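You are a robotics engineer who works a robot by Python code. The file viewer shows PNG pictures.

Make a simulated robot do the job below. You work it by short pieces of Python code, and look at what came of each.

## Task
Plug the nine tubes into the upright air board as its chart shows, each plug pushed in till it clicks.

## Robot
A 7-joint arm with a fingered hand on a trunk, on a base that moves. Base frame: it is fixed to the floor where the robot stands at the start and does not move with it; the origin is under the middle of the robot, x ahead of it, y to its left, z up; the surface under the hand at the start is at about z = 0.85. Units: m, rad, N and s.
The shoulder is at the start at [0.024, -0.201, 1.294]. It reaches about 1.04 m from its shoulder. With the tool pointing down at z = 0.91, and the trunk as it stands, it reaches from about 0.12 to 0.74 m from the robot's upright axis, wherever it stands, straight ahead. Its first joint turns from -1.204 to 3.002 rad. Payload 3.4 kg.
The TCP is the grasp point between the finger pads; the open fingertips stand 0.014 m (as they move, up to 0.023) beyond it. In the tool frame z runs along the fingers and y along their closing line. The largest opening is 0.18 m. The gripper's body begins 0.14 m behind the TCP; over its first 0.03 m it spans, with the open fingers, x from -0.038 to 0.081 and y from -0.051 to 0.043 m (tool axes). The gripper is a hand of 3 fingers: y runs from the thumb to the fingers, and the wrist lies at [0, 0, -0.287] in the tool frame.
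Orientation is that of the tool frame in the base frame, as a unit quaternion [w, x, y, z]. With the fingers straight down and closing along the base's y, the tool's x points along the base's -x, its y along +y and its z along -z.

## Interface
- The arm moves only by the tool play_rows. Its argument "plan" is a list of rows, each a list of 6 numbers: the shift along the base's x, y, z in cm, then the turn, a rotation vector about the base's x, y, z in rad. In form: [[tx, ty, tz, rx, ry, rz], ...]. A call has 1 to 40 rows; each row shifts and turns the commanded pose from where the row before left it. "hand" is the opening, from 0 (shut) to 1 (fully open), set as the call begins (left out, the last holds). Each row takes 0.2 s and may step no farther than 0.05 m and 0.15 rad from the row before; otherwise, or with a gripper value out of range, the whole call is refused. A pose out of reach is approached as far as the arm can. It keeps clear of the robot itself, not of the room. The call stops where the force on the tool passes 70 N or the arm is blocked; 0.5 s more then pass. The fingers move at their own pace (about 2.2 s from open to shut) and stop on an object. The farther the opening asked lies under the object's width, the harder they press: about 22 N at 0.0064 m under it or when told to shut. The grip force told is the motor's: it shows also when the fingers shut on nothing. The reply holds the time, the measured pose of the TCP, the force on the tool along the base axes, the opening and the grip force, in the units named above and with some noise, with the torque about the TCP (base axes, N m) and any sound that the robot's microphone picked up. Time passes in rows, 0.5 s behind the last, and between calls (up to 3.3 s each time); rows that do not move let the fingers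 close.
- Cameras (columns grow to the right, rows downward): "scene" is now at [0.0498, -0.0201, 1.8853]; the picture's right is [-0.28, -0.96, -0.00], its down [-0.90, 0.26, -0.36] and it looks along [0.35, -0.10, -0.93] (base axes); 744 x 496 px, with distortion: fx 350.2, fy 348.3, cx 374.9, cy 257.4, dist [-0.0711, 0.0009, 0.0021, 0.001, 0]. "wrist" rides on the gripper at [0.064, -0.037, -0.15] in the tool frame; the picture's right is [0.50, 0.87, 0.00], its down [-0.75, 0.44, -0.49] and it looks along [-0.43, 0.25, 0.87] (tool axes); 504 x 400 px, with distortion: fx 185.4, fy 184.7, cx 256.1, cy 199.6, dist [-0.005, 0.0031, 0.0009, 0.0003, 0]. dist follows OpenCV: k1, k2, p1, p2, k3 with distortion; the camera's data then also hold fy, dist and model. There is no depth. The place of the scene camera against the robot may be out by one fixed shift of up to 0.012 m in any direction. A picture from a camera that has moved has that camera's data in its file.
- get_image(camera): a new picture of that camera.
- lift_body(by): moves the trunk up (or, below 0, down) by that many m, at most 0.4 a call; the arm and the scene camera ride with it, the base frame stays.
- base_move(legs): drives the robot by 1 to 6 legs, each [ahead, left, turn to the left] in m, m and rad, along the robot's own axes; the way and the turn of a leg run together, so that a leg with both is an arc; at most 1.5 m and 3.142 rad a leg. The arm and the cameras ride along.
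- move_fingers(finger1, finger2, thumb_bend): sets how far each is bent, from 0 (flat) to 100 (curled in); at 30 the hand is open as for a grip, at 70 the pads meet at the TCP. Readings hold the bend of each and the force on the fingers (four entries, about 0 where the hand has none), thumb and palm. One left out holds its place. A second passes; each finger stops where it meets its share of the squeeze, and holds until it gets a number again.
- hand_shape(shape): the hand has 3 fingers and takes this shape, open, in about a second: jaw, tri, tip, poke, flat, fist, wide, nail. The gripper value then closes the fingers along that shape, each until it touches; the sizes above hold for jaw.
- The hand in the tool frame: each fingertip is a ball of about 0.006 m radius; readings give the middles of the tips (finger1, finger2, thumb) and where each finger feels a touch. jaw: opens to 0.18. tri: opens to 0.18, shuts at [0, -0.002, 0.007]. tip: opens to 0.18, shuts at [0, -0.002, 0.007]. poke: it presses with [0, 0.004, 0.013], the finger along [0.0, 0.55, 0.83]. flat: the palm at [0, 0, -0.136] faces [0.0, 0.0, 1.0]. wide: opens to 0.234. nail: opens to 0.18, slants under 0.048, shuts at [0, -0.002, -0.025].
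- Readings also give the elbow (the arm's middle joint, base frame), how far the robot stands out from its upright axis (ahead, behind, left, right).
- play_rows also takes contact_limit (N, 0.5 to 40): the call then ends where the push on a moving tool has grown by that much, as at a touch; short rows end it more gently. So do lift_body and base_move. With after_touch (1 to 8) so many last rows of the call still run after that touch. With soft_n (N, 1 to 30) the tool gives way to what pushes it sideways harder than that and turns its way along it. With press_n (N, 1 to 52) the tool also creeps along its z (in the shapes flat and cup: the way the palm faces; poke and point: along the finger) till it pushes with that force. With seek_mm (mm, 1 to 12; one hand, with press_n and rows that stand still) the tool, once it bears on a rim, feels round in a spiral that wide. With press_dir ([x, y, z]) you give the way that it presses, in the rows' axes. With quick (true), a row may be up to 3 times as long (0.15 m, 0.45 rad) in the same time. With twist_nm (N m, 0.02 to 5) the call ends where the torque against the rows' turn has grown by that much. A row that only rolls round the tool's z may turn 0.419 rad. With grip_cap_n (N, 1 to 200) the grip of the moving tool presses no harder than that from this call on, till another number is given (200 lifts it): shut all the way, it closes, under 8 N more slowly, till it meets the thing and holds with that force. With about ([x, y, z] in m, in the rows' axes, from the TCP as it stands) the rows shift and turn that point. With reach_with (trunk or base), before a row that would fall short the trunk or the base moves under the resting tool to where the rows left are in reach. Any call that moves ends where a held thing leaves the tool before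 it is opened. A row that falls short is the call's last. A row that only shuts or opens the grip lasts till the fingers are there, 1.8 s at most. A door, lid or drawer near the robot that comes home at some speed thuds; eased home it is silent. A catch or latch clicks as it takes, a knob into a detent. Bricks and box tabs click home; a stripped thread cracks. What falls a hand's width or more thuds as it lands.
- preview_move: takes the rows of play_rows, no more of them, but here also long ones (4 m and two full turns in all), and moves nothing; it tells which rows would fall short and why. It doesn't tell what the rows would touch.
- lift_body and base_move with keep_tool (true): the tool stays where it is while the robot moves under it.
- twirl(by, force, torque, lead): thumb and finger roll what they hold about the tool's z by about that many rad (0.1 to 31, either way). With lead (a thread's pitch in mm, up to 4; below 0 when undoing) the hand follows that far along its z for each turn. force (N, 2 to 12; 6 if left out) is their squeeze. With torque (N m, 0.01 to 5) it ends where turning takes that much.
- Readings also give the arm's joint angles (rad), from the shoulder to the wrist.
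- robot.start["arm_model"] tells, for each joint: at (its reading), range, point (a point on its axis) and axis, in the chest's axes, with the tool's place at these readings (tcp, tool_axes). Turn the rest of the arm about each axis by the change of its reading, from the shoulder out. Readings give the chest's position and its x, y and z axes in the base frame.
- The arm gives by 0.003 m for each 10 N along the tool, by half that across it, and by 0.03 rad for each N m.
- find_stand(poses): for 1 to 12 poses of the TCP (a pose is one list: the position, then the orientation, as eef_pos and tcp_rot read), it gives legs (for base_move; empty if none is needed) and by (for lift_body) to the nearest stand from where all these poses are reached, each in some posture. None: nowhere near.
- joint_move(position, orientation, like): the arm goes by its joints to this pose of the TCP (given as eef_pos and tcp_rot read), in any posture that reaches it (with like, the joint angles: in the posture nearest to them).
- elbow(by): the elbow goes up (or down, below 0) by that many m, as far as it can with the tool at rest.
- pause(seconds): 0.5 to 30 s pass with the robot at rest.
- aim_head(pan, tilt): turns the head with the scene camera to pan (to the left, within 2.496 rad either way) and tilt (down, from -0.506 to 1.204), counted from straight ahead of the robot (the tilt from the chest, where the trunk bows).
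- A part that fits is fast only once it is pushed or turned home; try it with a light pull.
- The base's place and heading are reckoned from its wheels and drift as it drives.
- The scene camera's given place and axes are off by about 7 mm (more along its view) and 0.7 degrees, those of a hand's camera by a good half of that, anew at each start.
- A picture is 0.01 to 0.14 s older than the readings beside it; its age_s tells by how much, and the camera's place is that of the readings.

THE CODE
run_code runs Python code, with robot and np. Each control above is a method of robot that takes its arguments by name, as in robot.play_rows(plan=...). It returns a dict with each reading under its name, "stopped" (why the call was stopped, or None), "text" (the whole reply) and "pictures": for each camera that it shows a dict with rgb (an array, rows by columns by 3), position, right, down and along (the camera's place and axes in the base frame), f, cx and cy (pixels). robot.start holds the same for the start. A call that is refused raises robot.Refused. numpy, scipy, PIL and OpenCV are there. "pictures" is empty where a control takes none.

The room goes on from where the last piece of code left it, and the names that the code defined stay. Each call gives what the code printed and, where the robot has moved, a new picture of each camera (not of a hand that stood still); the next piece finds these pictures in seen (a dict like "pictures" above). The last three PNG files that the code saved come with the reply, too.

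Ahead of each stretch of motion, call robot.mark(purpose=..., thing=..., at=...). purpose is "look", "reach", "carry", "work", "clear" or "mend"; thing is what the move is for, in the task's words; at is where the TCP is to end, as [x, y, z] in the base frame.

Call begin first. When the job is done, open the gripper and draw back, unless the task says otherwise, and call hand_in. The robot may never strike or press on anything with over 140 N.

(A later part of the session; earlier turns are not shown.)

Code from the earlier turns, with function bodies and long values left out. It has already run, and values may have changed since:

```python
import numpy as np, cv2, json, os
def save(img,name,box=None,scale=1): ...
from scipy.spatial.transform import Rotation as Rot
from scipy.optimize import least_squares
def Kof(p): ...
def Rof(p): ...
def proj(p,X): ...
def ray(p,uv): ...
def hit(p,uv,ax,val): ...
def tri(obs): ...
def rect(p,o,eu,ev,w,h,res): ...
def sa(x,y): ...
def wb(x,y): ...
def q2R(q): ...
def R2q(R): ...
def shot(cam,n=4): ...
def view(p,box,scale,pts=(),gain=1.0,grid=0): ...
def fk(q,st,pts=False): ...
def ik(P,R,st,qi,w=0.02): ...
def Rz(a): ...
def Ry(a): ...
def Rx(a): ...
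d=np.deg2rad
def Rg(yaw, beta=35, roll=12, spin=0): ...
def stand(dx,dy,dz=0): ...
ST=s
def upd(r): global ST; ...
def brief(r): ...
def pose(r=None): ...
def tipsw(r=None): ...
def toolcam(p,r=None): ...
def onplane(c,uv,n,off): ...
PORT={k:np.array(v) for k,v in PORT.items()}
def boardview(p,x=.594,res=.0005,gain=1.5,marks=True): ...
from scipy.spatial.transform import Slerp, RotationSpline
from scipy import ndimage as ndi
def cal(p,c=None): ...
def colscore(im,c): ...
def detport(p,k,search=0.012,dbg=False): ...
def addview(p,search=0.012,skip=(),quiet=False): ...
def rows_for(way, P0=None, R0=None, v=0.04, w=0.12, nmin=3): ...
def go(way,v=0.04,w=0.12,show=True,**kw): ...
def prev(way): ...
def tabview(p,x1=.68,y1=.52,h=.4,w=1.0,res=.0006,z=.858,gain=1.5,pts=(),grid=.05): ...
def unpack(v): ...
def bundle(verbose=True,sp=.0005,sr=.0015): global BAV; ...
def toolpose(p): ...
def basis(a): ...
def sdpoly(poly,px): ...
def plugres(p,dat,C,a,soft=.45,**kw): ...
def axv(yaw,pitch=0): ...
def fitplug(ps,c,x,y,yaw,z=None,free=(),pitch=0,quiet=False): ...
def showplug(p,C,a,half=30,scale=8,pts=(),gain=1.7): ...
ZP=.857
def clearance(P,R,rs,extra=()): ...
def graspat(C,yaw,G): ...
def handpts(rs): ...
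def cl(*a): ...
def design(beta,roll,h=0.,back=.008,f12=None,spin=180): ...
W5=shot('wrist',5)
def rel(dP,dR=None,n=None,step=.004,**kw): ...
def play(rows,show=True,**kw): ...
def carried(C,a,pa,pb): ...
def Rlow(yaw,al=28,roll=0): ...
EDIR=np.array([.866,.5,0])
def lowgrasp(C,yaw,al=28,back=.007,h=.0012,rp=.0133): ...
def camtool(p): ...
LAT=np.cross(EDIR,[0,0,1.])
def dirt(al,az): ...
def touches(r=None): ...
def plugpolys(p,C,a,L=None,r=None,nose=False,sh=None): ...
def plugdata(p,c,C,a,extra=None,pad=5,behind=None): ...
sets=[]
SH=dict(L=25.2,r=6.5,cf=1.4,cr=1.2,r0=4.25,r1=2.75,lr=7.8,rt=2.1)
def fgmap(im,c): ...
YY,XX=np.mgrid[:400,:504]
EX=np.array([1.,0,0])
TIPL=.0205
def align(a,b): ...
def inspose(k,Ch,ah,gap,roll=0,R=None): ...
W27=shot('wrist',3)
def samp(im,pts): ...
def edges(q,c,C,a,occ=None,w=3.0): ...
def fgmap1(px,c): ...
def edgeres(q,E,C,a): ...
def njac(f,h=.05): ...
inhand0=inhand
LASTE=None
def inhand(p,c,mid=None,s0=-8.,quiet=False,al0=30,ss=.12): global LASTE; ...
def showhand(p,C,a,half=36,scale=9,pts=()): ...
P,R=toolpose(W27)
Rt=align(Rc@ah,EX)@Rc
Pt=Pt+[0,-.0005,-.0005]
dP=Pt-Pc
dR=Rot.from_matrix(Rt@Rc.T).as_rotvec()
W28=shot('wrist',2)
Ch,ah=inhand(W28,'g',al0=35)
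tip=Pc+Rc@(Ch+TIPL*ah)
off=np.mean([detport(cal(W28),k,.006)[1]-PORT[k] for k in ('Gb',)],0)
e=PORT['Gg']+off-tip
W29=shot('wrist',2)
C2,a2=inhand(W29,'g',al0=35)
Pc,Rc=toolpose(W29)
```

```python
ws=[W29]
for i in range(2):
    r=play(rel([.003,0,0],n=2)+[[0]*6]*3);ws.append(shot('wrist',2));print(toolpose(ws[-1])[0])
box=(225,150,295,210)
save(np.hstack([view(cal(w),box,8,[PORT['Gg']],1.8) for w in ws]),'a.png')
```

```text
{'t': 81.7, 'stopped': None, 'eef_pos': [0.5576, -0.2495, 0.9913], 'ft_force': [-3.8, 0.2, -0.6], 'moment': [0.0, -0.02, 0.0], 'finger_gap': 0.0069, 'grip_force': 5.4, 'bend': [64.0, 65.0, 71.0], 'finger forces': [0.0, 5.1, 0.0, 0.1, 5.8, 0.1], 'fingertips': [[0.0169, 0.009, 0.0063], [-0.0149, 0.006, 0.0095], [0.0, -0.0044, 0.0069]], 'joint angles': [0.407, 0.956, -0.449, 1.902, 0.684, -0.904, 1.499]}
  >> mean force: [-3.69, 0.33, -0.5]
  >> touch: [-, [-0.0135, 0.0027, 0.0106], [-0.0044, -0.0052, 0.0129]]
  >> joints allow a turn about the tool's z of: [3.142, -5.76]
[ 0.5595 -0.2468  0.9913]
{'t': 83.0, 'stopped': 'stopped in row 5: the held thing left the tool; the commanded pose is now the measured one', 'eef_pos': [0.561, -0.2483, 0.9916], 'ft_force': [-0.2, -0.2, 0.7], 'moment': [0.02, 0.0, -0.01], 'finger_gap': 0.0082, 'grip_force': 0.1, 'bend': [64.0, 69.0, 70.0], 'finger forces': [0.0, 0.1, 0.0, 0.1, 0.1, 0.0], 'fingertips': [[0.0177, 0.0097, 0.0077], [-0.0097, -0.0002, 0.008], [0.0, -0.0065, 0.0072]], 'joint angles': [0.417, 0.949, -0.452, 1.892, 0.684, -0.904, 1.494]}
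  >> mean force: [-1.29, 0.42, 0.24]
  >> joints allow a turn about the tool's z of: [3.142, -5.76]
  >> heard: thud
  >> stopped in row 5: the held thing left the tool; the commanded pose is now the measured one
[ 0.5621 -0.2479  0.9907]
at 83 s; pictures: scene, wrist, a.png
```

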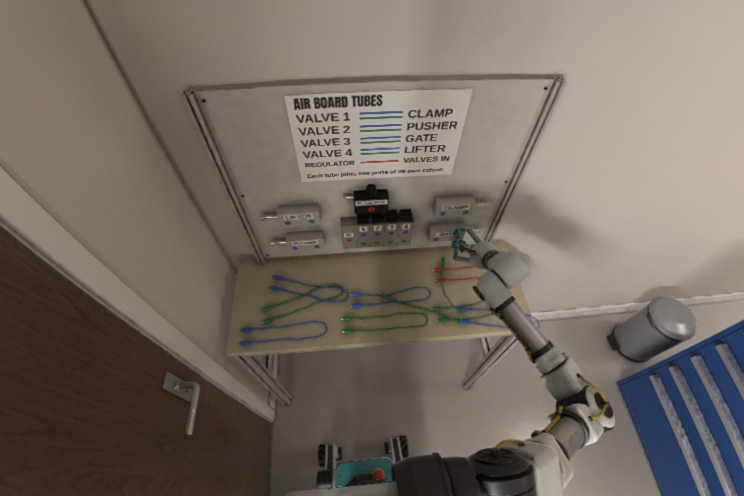

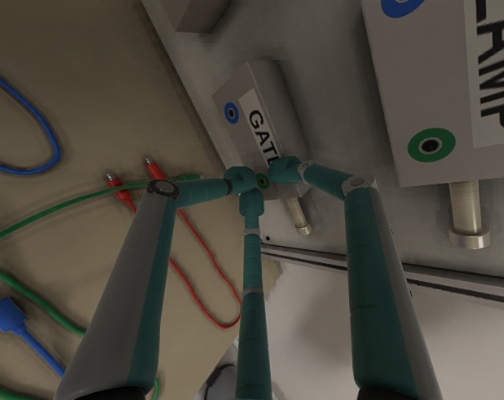

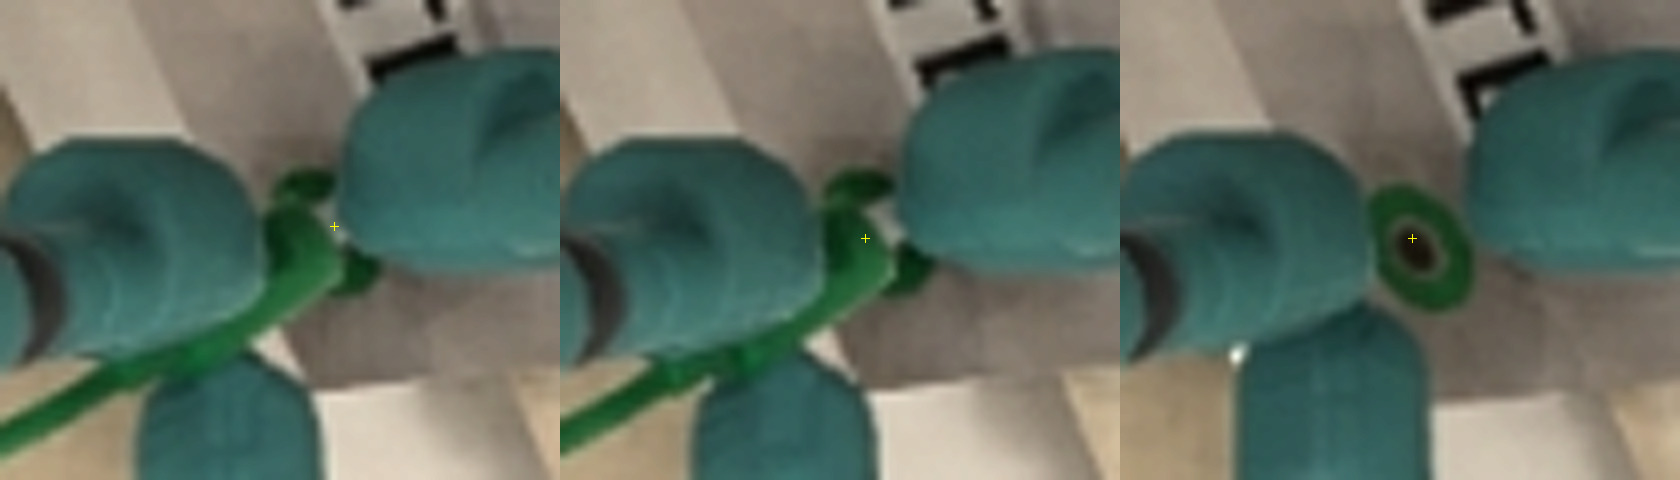

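```python
S6=shot('scene',3);W31=shot('wrist',2)
save(np.hstack([tabview(cal(S6),.66,-.08,.3,.25,.0004,z=ZP,grid=.02),tabview(cal(W31),.66,-.08,.3,.25,.0004,z=ZP,grid=.02)]),'a.png')
save(view(W31,(90,130,290,250),7,[],1.6),'b.png')
```

```text
at 83 s; pictures: a.png, b.png
```

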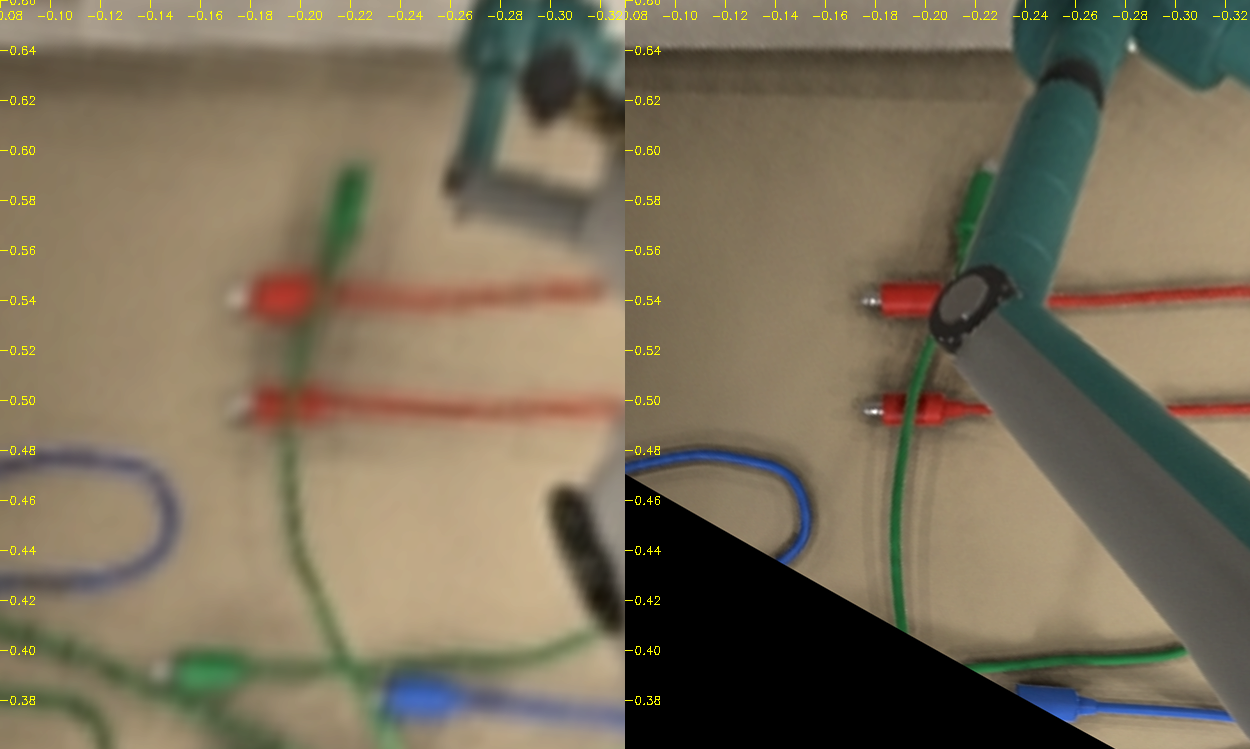

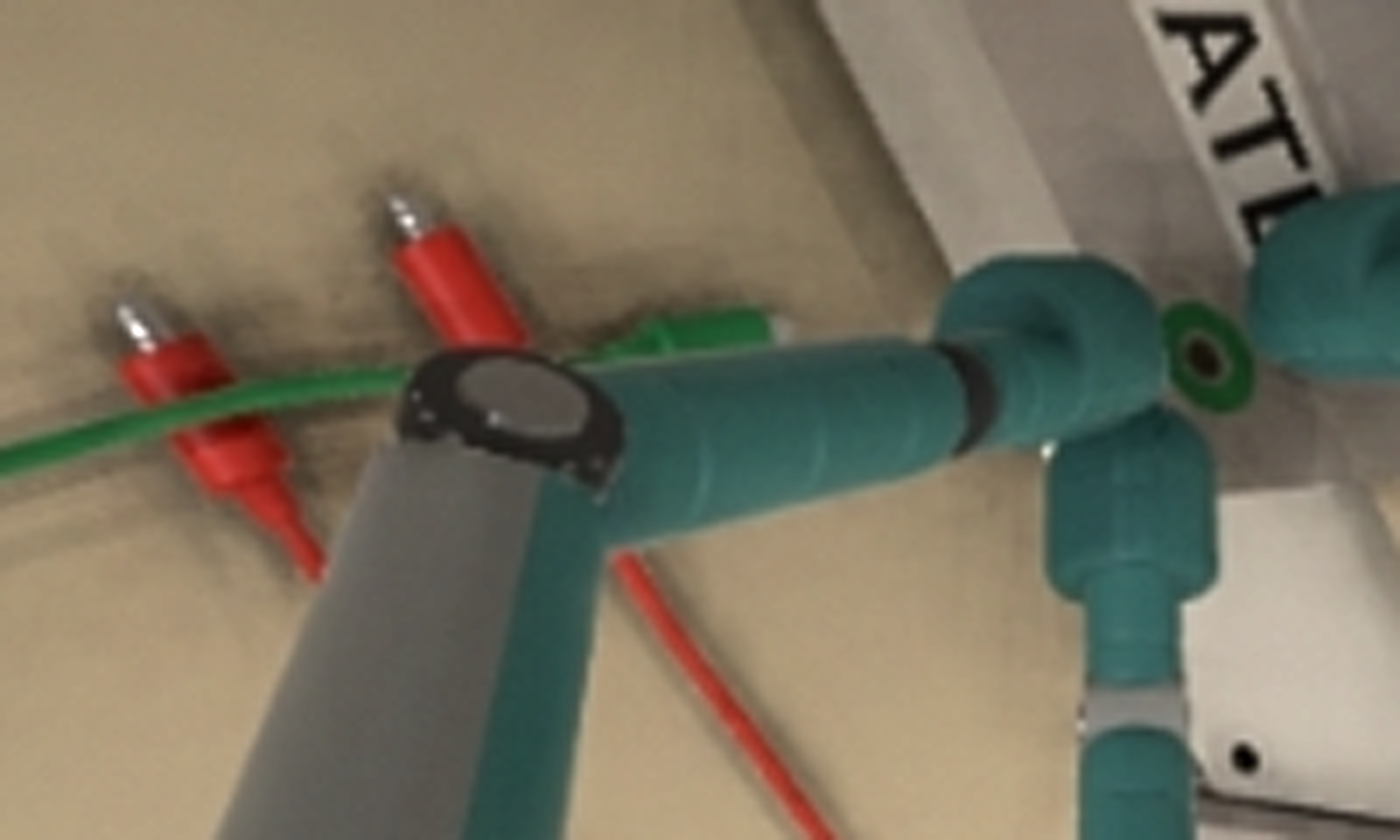

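```python
C,a=fitplug([W31,S6],'g',.578,-.22,-14,free=('z','pitch'),pitch=-6)
C=np.array([.577,-.219,.859])
P,R=lowgrasp(C,-14,45,back=.007,h=-.001);print(P,cl(P,R,[.019]*3),cl(P+[-.008,0,.02],R,[.019]*3))
P0,R0=pose()
robot.mark(purpose='mend',thing='green tube plug',at=P.tolist())
r=go([(P0+[-.022,.006,-.02],R0),(P+[-.01,.002,.022],R)],hand=.15,grip_cap_n=200,v=.025)
W32=shot('wrist',3);addview(W32,.006)
C,a=fitplug([W31,W32],'g',*C[:2],-14,z=.859,free=('z','pitch'),pitch=-6)
save(np.hstack([showplug(W32,C,a,45,8),showplug(W31,C,a,45,8)]),'a.png')
```

```text
plug {'x': 584.5, 'y': -222.4, 'yaw': -15.8, 'z': 842.0, 'pitch': -20.9} rms 0.147 235
[ 0.57   -0.2172  0.8677] G 12.1 #12 G 15.1 #10
{'t': 85.0, 'stopped': None, 'eef_pos': [0.5602, -0.2147, 0.8894], 'ft_force': [-0.1, 0.6, -0.4], 'moment': [-0.01, 0.04, 0.01], 'finger_gap': 0.0267, 'grip_force': 0.1, 'bend': [64.0, 64.0, 64.0], 'finger forces': [0.1, 0.0, 0.0, 0.1, 0.1, 0.1], 'fingertips': [[0.0164, 0.0106, 0.0073], [-0.017, 0.0098, 0.0086], [0.0001, -0.0197, 0.007]], 'joint angles': [0.435, 0.6, -0.56, 1.747, 0.145, -1.237, 1.904]}
  >> joints allow a turn about the tool's z of: [2.269, -6.109]
  err mm [ 0.2  0.5 -0.3] deg [-0.2   0.07 -0.04]
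  Gb [ 0.7 -0.5] 9.4 0.03;
plug {'x': 578.1, 'y': -221.8, 'yaw': -14.7, 'z': 852.0, 'pitch': -3.5} rms 0.145 700
at 85 s; pictures: scene, wrist, a.png
```

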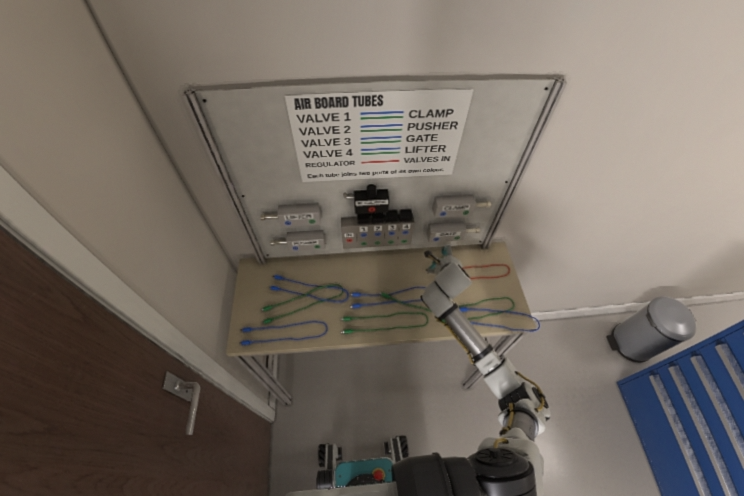

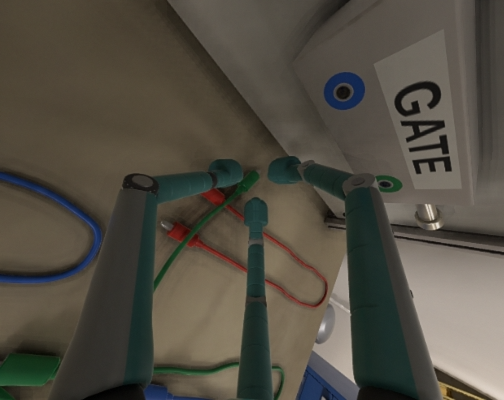

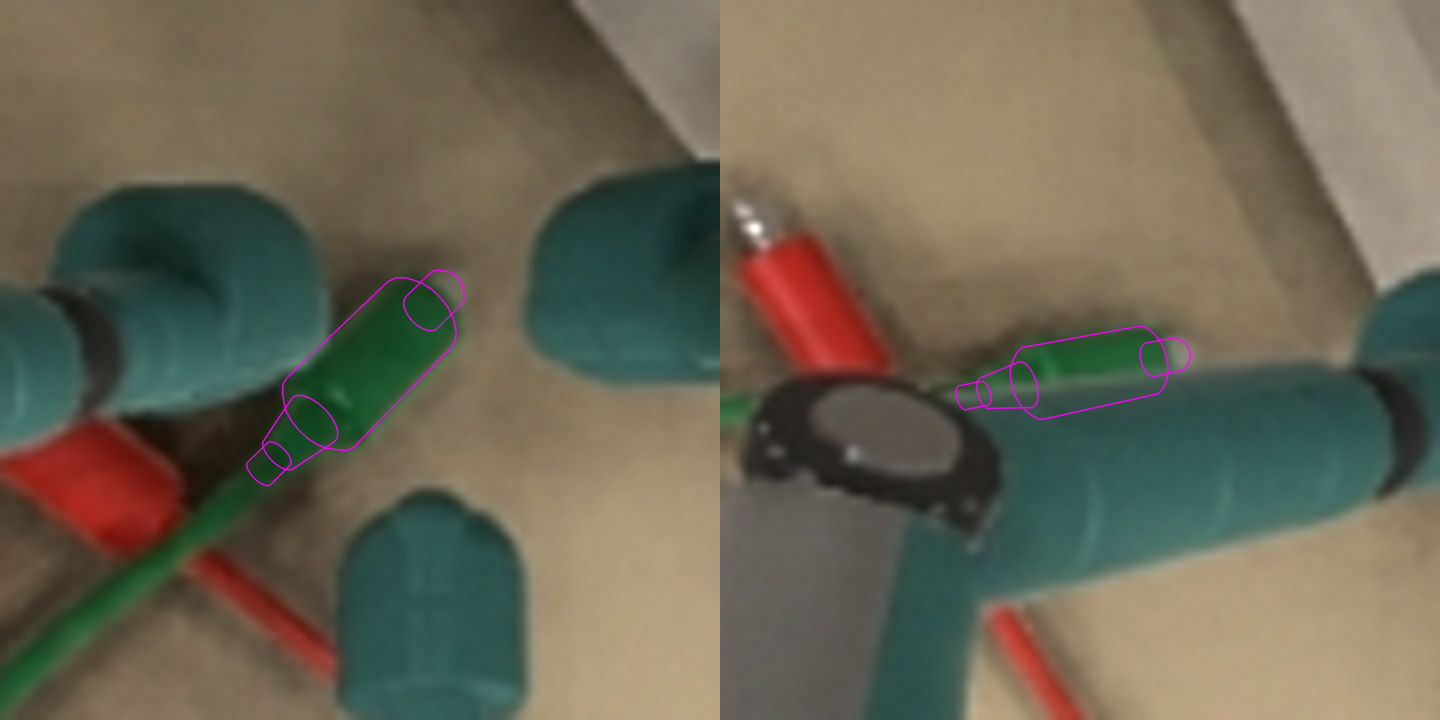

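```python
C,a=fitplug([W32],'g',.575,-.22,-14,z=.8583,pitch=-6)
yaw=np.rad2deg(np.arctan2(a[1],a[0]))
Pt,Rt=lowgrasp(C,yaw,41,back=.006,h=-.001);Pc,Rc=toolpose(W32);dP=Pt-Pc;dR=Rot.from_matrix(Rt@Rc.T).as_rotvec();print(dP,dR)
r=play(rel([dP[0],dP[1],-.009],dR,n=3)+rel([0,0,dP[2]+.009],n=3),hand=.125);print(tipsw())
W33=shot('wrist',2);C33,a33=fitplug([W33],'g',*C[:2],yaw,z=.8583,pitch=-6)
r=play([[0]*6]*2,hand=.075);print(tipsw())
W34=shot('wrist',2)
box=(220,148,295,215)
save(np.hstack([view(cal(w),box,9,[],1.8) for w in (W33,W34)]),'a.png')
```

```text
plug {'x': 575.0, 'y': -218.4, 'yaw': -15.5} rms 0.116 508
[ 0.0085 -0.0039 -0.0222] [-0.0128 -0.0689 -0.0243]
{'t': 86.4, 'stopped': None, 'eef_pos': [0.5696, -0.2187, 0.8681], 'ft_force': [0.1, 0.2, 1.2], 'moment': [0.03, -0.01, 0.02], 'finger_gap': 0.0232, 'grip_force': 0.1, 'bend': [65.0, 65.0, 65.0], 'finger forces': [0.0, 0.1, 0.1, 0.1, 1.9, 0.0], 'fingertips': [[0.0149, 0.0085, 0.0072], [-0.015, 0.0098, 0.0076], [0.0001, -0.0166, 0.0075]], 'joint angles': [0.391, 0.564, -0.559, 1.677, 0.021, -1.121, 1.962]}
  >> touch: [-, -, [-0.004, -0.0189, 0.0139]]
  >> joints allow a turn about the tool's z of: [2.269, -6.283]
[[ 0.5857 -0.2231  0.8763]
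 [ 0.5658 -0.2342  0.8569]
 [ 0.5737 -0.2048  0.857 ]]
plug {'x': 575.5, 'y': -219.7, 'yaw': -15.6} rms 0.129 587
{'t': 87.5, 'stopped': None, 'eef_pos': [0.5698, -0.2183, 0.8661], 'ft_force': [-0.3, 0.6, 0.7], 'moment': [0.02, -0.02, 0.0], 'finger_gap': 0.0148, 'grip_force': 4.5, 'bend': [70.0, 68.0, 67.0], 'finger forces': [4.4, 5.4, 0.0, 0.0, 6.1, 0.0], 'fingertips': [[0.0059, 0.0034, 0.0044], [-0.0094, 0.0074, 0.0056], [0.0003, -0.0117, 0.006]], 'joint angles': [0.389, 0.564, -0.559, 1.674, 0.021, -1.119, 1.962]}
  >> mean force: [0.02, 0.35, 1.59]
  >> touch: [[0.003, 0.0018, 0.0092], [-0.0075, 0.0029, 0.0062], [-0.0018, -0.0082, 0.0063]]
  >> joints allow a turn about the tool's z of: [2.269, -6.283]
[[ 0.5773 -0.2204  0.8683]
 [ 0.5681 -0.2293  0.8591]
 [ 0.5734 -0.2086  0.858 ]]
at 87 s; pictures: scene, wrist, a.png
```

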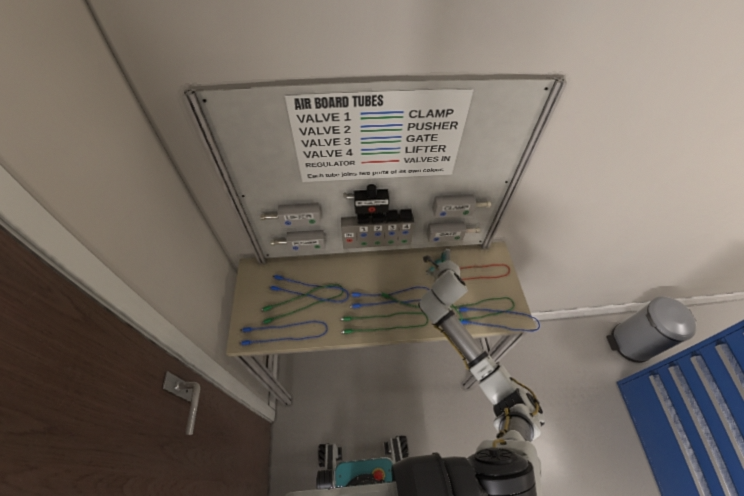

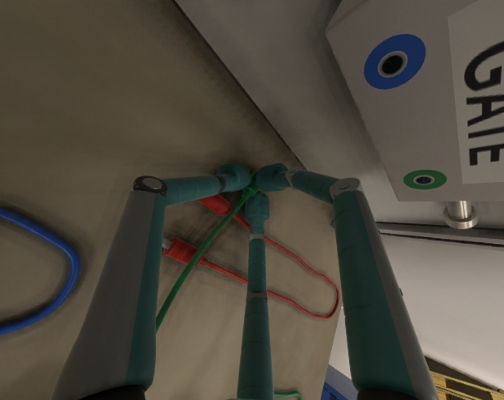

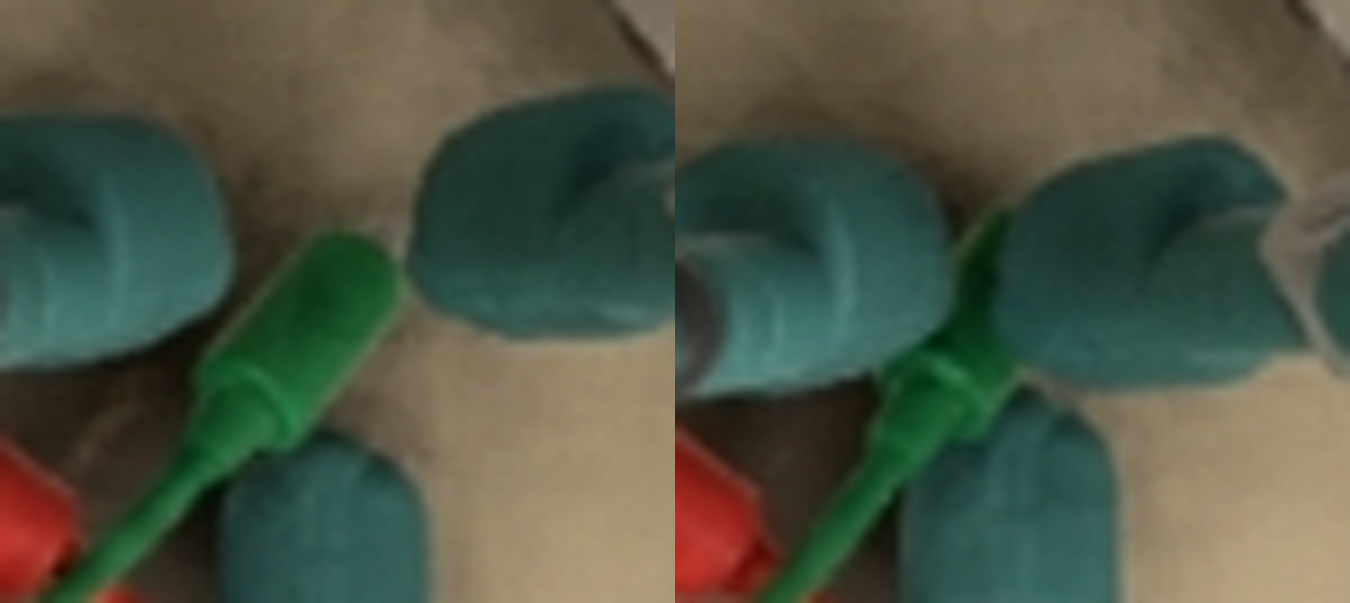

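```python
def pinchinfo():
    t=touches();f=np.array(ST['fingertips'])
    if t[1] is None or t[2] is None: print('no pinch');return
    n1=t[1]-f[1];n2=t[2]-f[2];b=n1/np.linalg.norm(n1)+n2/np.linalg.norm(n2)
    print('  pinch: centres %.1f touches %.1f'%(np.linalg.norm(f[1]-f[2])*1e3,np.linalg.norm(t[1]-t[2])*1e3),'offset e %.1f z %.1f'%(((t[1]+t[2]-f[1]-f[2])/2)@EDIR*1e3,((t[1]+t[2]-f[1]-f[2])/2)[2]*1e3),'F',ST['finger forces'])
r=upd(robot.move_fingers(finger1=64));brief(r);pinchinfo()
W35=shot('wrist',2)
robot.mark(purpose='carry',thing='green tube plug to GATE',at=[.545,-.25,.985])
r=play(rel([-.006,0,.014],n=3));pinchinfo()
W36=shot('wrist',2);Ch,ah=inhand(W36,'g',al0=35,s0=-6)
save(np.hstack([view(cal(W35),box,9,[],1.8)[:603],showhand(W36,Ch,ah,33,9)[:594].repeat(1,0)[:594].copy().astype(np.uint8) if False else cv2.resize(showhand(W36,Ch,ah,33,9),(603,603))]),'a.png')
```

```text
{'t': 88.4, 'stopped': None, 'eef_pos': [0.5699, -0.2184, 0.8658], 'ft_force': [-0.1, 0.0, 0.1], 'moment': [0.01, -0.02, 0.01], 'finger_gap': 0.0136, 'grip_force': 4.0, 'bend': [64.0, 68.0, 67.0], 'finger forces': [0.0, 3.7, 0.0, 0.1, 3.6, 0.0], 'fingertips': [[0.018, 0.0092, 0.0045], [-0.008, 0.008, 0.0071], [0.0, -0.0113, 0.0068]], 'joint angles': [0.389, 0.564, -0.559, 1.674, 0.021, -1.119, 1.962]}
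  >> mean force: [-0.2, 0.01, -0.25]
  >> touch: [-, [-0.0064, 0.0045, 0.0063], [-0.0022, -0.0087, 0.0071]]
  pinch: centres 20.9 touches 13.9 offset e -0.5 z -0.2 F [0.0, 3.7, 0.0, 0.1, 3.6, 0.0]
{'t': 89.4, 'stopped': None, 'eef_pos': [0.5629, -0.218, 0.8821], 'ft_force': [0.0, -0.8, 0.1], 'moment': [-0.01, 0.01, -0.01], 'finger_gap': 0.0135, 'grip_force': 3.4, 'bend': [64.0, 68.0, 67.0], 'finger forces': [0.0, 3.5, 0.0, 0.1, 3.7, 0.1], 'fingertips': [[0.018, 0.0092, 0.0045], [-0.008, 0.008, 0.0071], [0.0, -0.0113, 0.0068]], 'joint angles': [0.386, 0.574, -0.546, 1.721, 0.033, -1.157, 1.953]}
  >> touch: [-, [-0.0066, 0.0043, 0.006], [-0.0014, -0.0081, 0.0066]]
  >> joints allow a turn about the tool's z of: [2.269, -6.283]
  pinch: centres 20.9 touches 13.5 offset e -0.1 z -0.7 F [0.0, 3.5, 0.0, 0.1, 3.7, 0.1]
inhand C [-0.3 -0.6 13.9] al 34.1 az 6.2 pinch at -8.5 off [ 0.8  0.3 -0.6] tip [10.7  3.2 30.7] rms 0.34 n 55
at 89 s; pictures: scene, wrist, a.png
```

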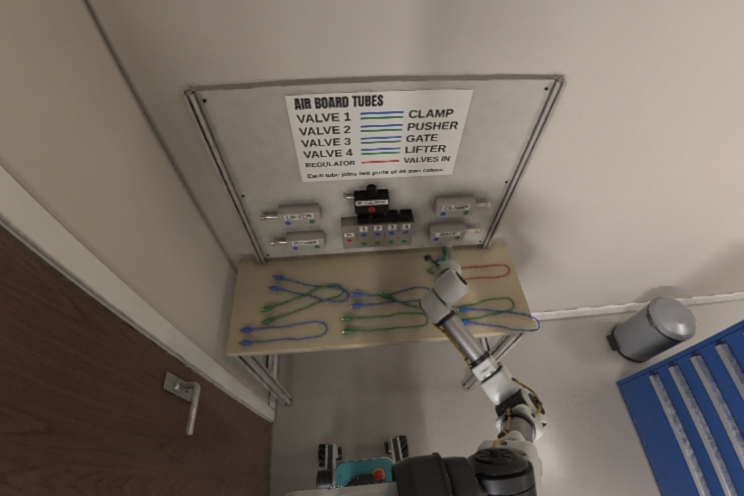

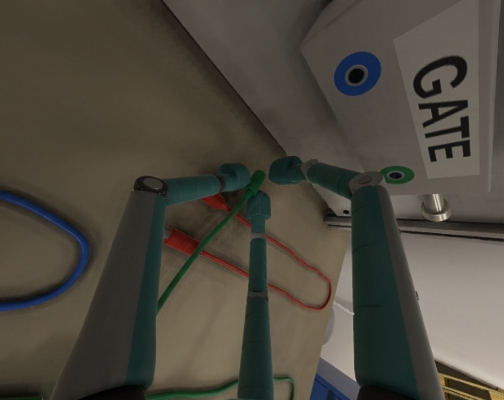

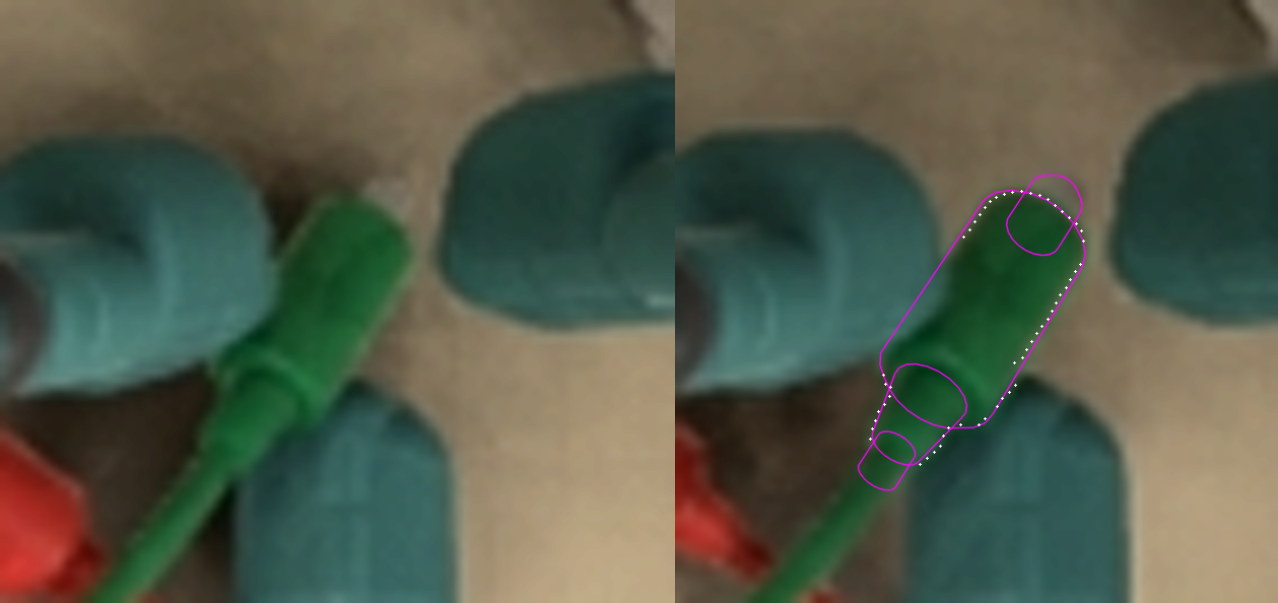

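```python
P,R=inspose('Gg',Ch,ah,.005);P0,R0=pose()
print(cl(*inspose('Gg',Ch,ah,-.008),[.019,.014,.012]))
r=go([(P0+[-.022,-.008,.045],Slerp([0,1],Rot.from_matrix([R0,R]))(.5).as_matrix()),(P+[-.014,0,-.008],R),(P,R)],v=.03);pinchinfo()
W37=shot('wrist',3);Ch,ah=inhand(W37,'g',al0=34,s0=-8)
def localoff(p,k,skip=()):
    q=cal(p);w=[];o=[]
    for j in PORT:
        if j==k or j in skip: continue
        dd=np.linalg.norm(PORT[j]-PORT[k])
        if dd>.16: continue
        t=detport(q,j,.006)
        if t is not None and t[3]<.0004: w.append(1/(dd+.02)**2/(t[3]+.0001));o.append(t[1]-PORT[j]);print('   ',j,((t[1]-PORT[j])*1e3).round(1),end='')
    print()
    return np.average(o,0,w) if o else np.zeros(3)
off=localoff(W37,'Gg');Pc,Rc=toolpose(W37);tip=Pc+Rc@(Ch+TIPL*ah);e=PORT['Gg']+off-tip;print('to go',e*1e3,'axis',Rc@ah)
save(showhand(W37,Ch,ah,36,12,[PORT['Gg']+off]),'a.png')
```

```text
G 0.1 #0
{'t': 91.3, 'stopped': None, 'eef_pos': [0.5518, -0.2469, 0.9813], 'ft_force': [-0.8, 0.1, 0.6], 'moment': [0.01, -0.04, -0.01], 'finger_gap': 0.0135, 'grip_force': 4.0, 'bend': [64.0, 68.0, 67.0], 'finger forces': [0.0, 3.5, 0.0, 0.1, 3.7, 0.0], 'fingertips': [[0.018, 0.0092, 0.0045], [-0.008, 0.008, 0.0071], [0.0, -0.0113, 0.0068]], 'joint angles': [0.342, 0.794, -0.456, 1.939, 0.216, -1.066, 1.845]}
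  >> touch: [-, [-0.0063, 0.0033, 0.0061], [-0.0018, -0.0078, 0.0063]]
  >> joints allow a turn about the tool's z of: [2.618, -5.934]
  err mm [-1.2  1.5 -1.6] deg [ 0.19 -0.02  0.27]
  pinch: centres 20.9 touches 12.0 offset e -0.3 z -0.7 F [0.0, 3.5, 0.0, 0.1, 3.7, 0.0]
inhand C [-0.3 -0.4 14.3] al 32.4 az 4.4 pinch at -9.0 off [ 0.8 -0.  -0.4] tip [10.   3.7 31.5] rms 0.33 n 56
    Cg [0.  0.6 0.4]    Gb [ 0.   0.3 -0.1]
to go [ 5.2883 -0.8168  2.7735] axis [ 0.9991 -0.0289 -0.0322]
at 91 s; pictures: scene, wrist, a.png
```

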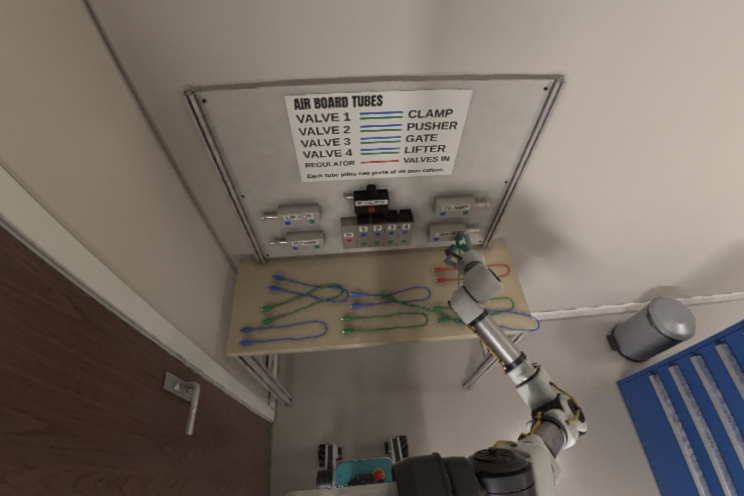

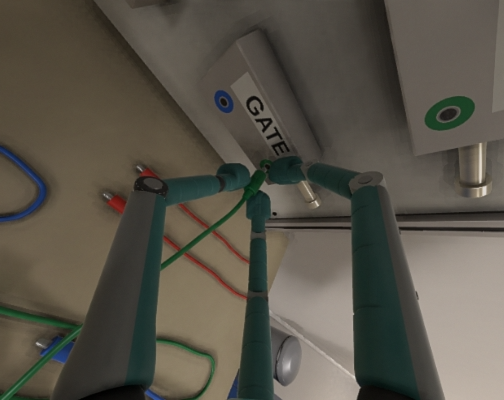

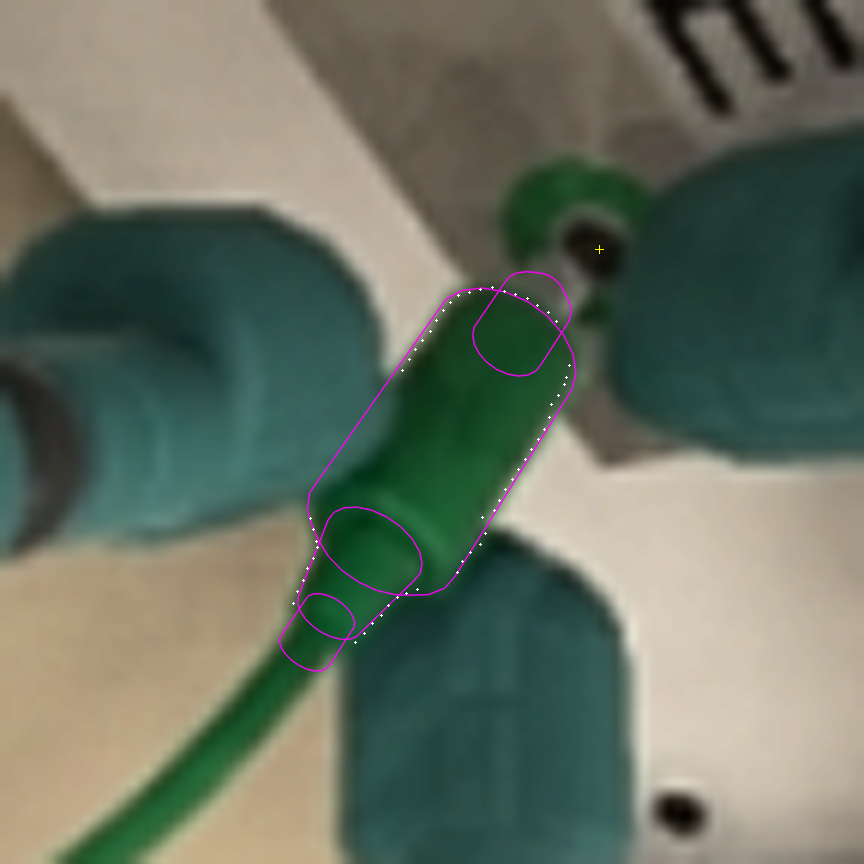

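```python
robot.mark(purpose='work',thing='green tube plug into GATE',at=(Pc+e+[.008,0,0]).tolist())
Pb=Pc.copy()
r=play(rel([.001,e[1],e[2]],n=1)+rel([e[0]+.005,0,0],step=.0015),contact_limit=2.2);pinchinfo()
W38=shot('wrist',3);Pc,Rc=toolpose(W38);off2=localoff(W38,'Gg');print('tip-port',(Pc+Rc@(Ch+TIPL*ah)-PORT['Gg']-off2)*1e3)
C2,a2=inhand(W38,'g',al0=33,s0=-9);LASTE=None
save(showhand(W38,Ch,ah,36,12,[PORT['Gg']+off2]),'a.png')
```

```text
{'t': 93.4, 'stopped': "stopped in row 8: the force on the tool changed by as much as was asked; the commanded pose now lies on the row's line, as far along as the tool got", 'eef_pos': [0.5594, -0.2498, 0.9845], 'ft_force': [-0.4, 0.1, 0.6], 'moment': [0.01, 0.01, 0.01], 'finger_gap': 0.0139, 'grip_force': 3.1, 'bend': [64.0, 68.0, 67.0], 'finger forces': [0.0, 3.7, 0.0, 0.1, 3.7, 0.1], 'fingertips': [[0.018, 0.0092, 0.0045], [-0.0083, 0.0061, 0.0073], [0.0, -0.0113, 0.0068]], 'joint angles': [0.365, 0.787, -0.459, 1.92, 0.229, -1.068, 1.831]}
  >> touch: [-, [-0.0067, 0.0029, 0.0058], [-0.0021, -0.0087, 0.0068]]
  >> joints allow a turn about the tool's z of: [2.618, -5.934]
  >> stopped in row 8: the force on the tool changed by as much as was asked; the commanded pose now lies on the row's line, as far along as the tool got
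  pinch: centres 19.3 touches 12.5 offset e -0.4 z -0.7 F [0.0, 3.7, 0.0, 0.1, 3.7, 0.1]
    Cg [0.  1.5 1.5]    Gb [0.  0.8 1.6]
tip-port [ 2.4633 -1.0182  0.5985]
inhand C [-0.9 -1.  14.5] al 33.2 az 5.1 pinch at -9.0 off [ 1.2 -0.2 -0.7] tip [ 9.7  3.  31.6] rms 0.49 n 52
at 93 s; pictures: scene, wrist, a.png
```

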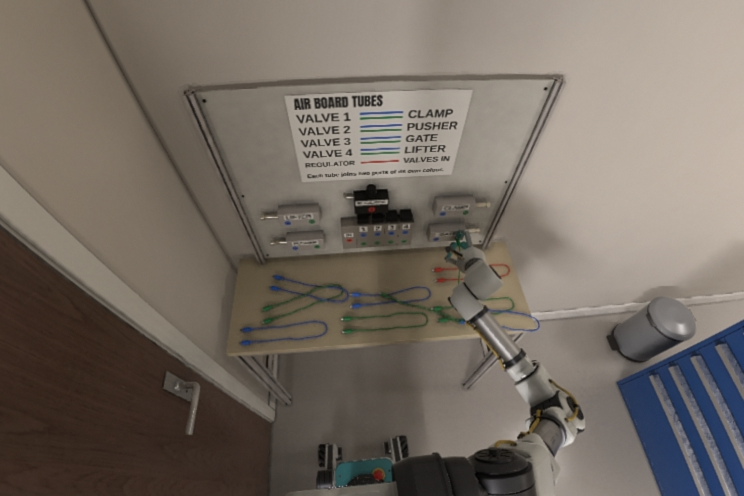

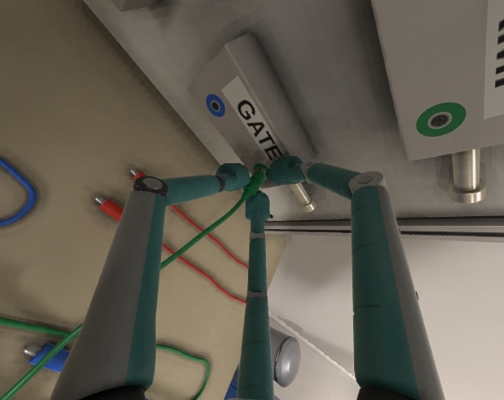

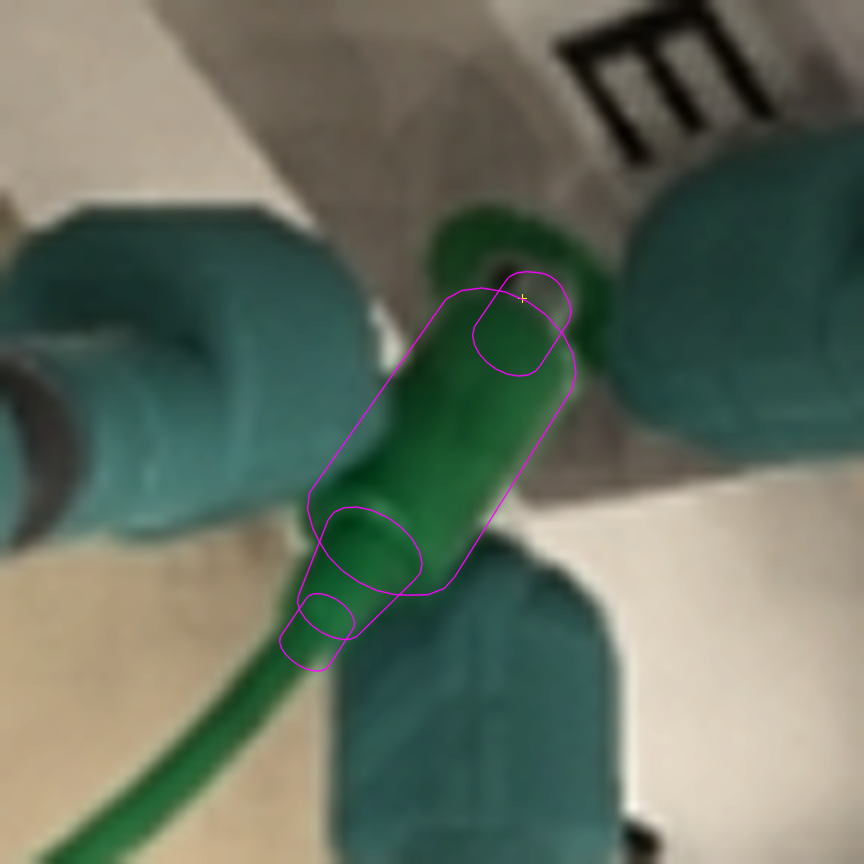

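```python
r=play(rel([0,.001,-.0003],n=1)+rel([.003,0,0],step=.001)+[[0]*6]*4);pinchinfo()
W39=shot('wrist',3);Pc,Rc=toolpose(W39);off2=localoff(W39,'Gg');print('tip-port',(Pc+Rc@(Ch+TIPL*ah)-PORT['Gg']-off2)*1e3)
C2,a2=inhand(W39,'g',al0=33,s0=-9);LASTE=None
save(showhand(W39,Ch,ah,36,12,[PORT['Gg']+off2]),'a.png')
```

```text
{'t': 95.0, 'stopped': None, 'eef_pos': [0.5625, -0.2489, 0.9833], 'ft_force': [-2.1, -0.3, -0.4], 'moment': [-0.02, 0.01, 0.01], 'finger_gap': 0.0125, 'grip_force': 2.1, 'bend': [64.0, 69.0, 67.0], 'finger forces': [0.1, 2.3, 0.0, 0.0, 2.1, 0.1], 'fingertips': [[0.018, 0.0092, 0.0045], [-0.009, 0.0052, 0.0057], [-0.0003, -0.0106, 0.006]], 'joint angles': [0.374, 0.778, -0.463, 1.908, 0.227, -1.066, 1.827]}
  >> mean force: [-1.73, -0.4, -0.61]
  >> touch: [-, [-0.0073, 0.0018, 0.006], [-0.0014, -0.0095, 0.0057]]
  >> joints allow a turn about the tool's z of: [2.618, -6.109]
  pinch: centres 18.0 touches 12.8 offset e -0.3 z 0.0 F [0.1, 2.3, 0.0, 0.0, 2.1, 0.1]
    Cg [ 0.  -0.8  0.9]    Gb [ 0.  -0.7  0. ]
tip-port [4.8485 0.2748 0.4714]
inhand C [-1.7 -3.  10.4] al 42.6 az 1.0 pinch at -5.2 off [ 0.5  0.9 -0.8] tip [10.5  3.6 25.5] rms 0.59 n 49
at 95 s; pictures: scene, wrist, a.png
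```

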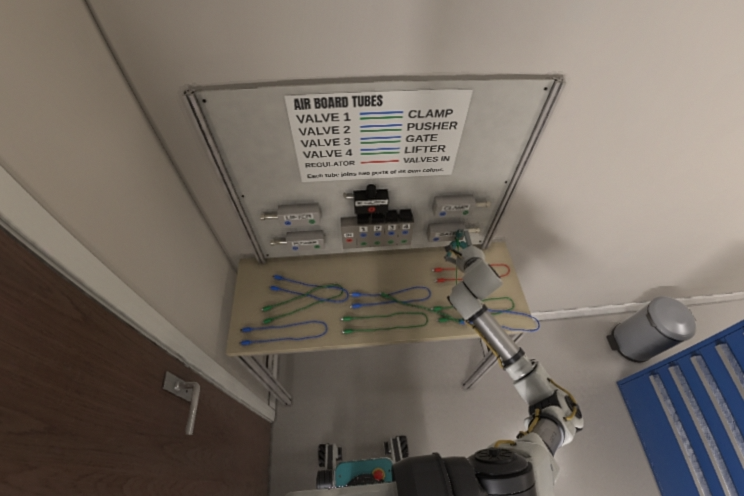

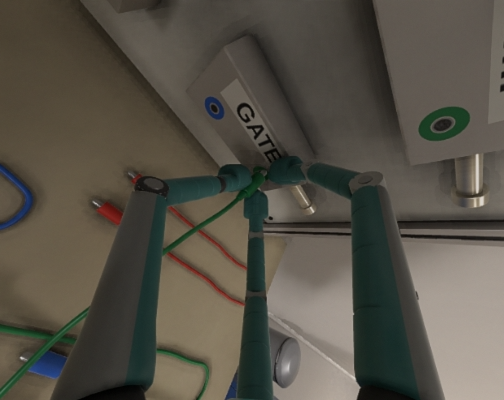

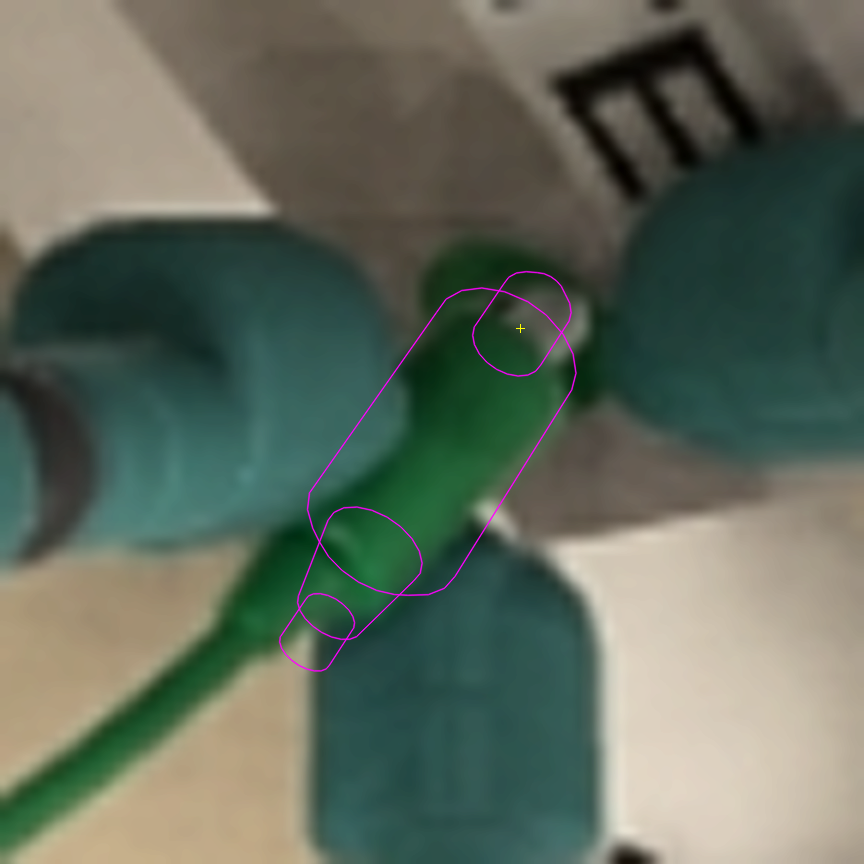

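```python
r=play(rel([-.0065,0,.001],n=2));pinchinfo()
W40=shot('wrist',4);Pc,Rc=toolpose(W40);off2=localoff(W40,'Gg')
Ch,ah=inhand(W40,'g',al0=40,s0=-8);print('tip-port',(Pc+Rc@(Ch+TIPL*ah)-PORT['Gg']-off2)*1e3,Rc@ah)
save(showhand(W40,Ch,ah,30,14,[PORT['Gg']+off2]),'a.png')
LASTE=None
ims=[showplug(w,*fitplug([w],c,x,y,yaw),16,16) for w,c,x,y,yaw in [(W32,'r',.497,-.195,91),(W39,'r',.497,-.195,91),(W5,'b',.423,.105,93)]]
save(np.hstack(ims),'b.png')
```

```text
{'t': 95.8, 'stopped': None, 'eef_pos': [0.5571, -0.2496, 0.9858], 'ft_force': [0.0, 0.2, 0.4], 'moment': [0.0, -0.01, 0.02], 'finger_gap': 0.0125, 'grip_force': 2.2, 'bend': [64.0, 69.0, 67.0], 'finger forces': [0.0, 2.3, 0.0, 0.0, 2.3, 0.0], 'fingertips': [[0.018, 0.0092, 0.0045], [-0.0081, 0.0066, 0.0057], [-0.0003, -0.0106, 0.006]], 'joint angles': [0.356, 0.785, -0.454, 1.93, 0.223, -1.072, 1.833]}
  >> touch: [-, [-0.0065, 0.0021, 0.0063], [-0.001, -0.0086, 0.0052]]
  >> joints allow a turn about the tool's z of: [2.618, -5.934]
  pinch: centres 18.9 touches 12.1 offset e -0.2 z -0.1 F [0.0, 2.3, 0.0, 0.0, 2.3, 0.0]
    Cg [ 0.  -0.7  1.1]    Gb [ 0.  -0.5  0.2]
inhand C [-1.4 -2.8 11. ] al 40.5 az 2.0 pinch at -5.5 off [ 0.8  1.2 -1.1] tip [10.5  3.3 26.6] rms 0.35 n 52
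tip-port [-5.1767  1.6769  4.3514] [ 0.9914 -0.0713  0.1094]
plug {'x': 496.2, 'y': -194.0, 'yaw': 89.9} rms 0.33 875
plug {'x': 495.8, 'y': -194.6, 'yaw': 89.0} rms 0.304 763
plug {'x': 423.2, 'y': 106.3, 'yaw': 92.6} rms 0.106 1736
at 96 s; pictures: scene, wrist, a.png, b.png
```

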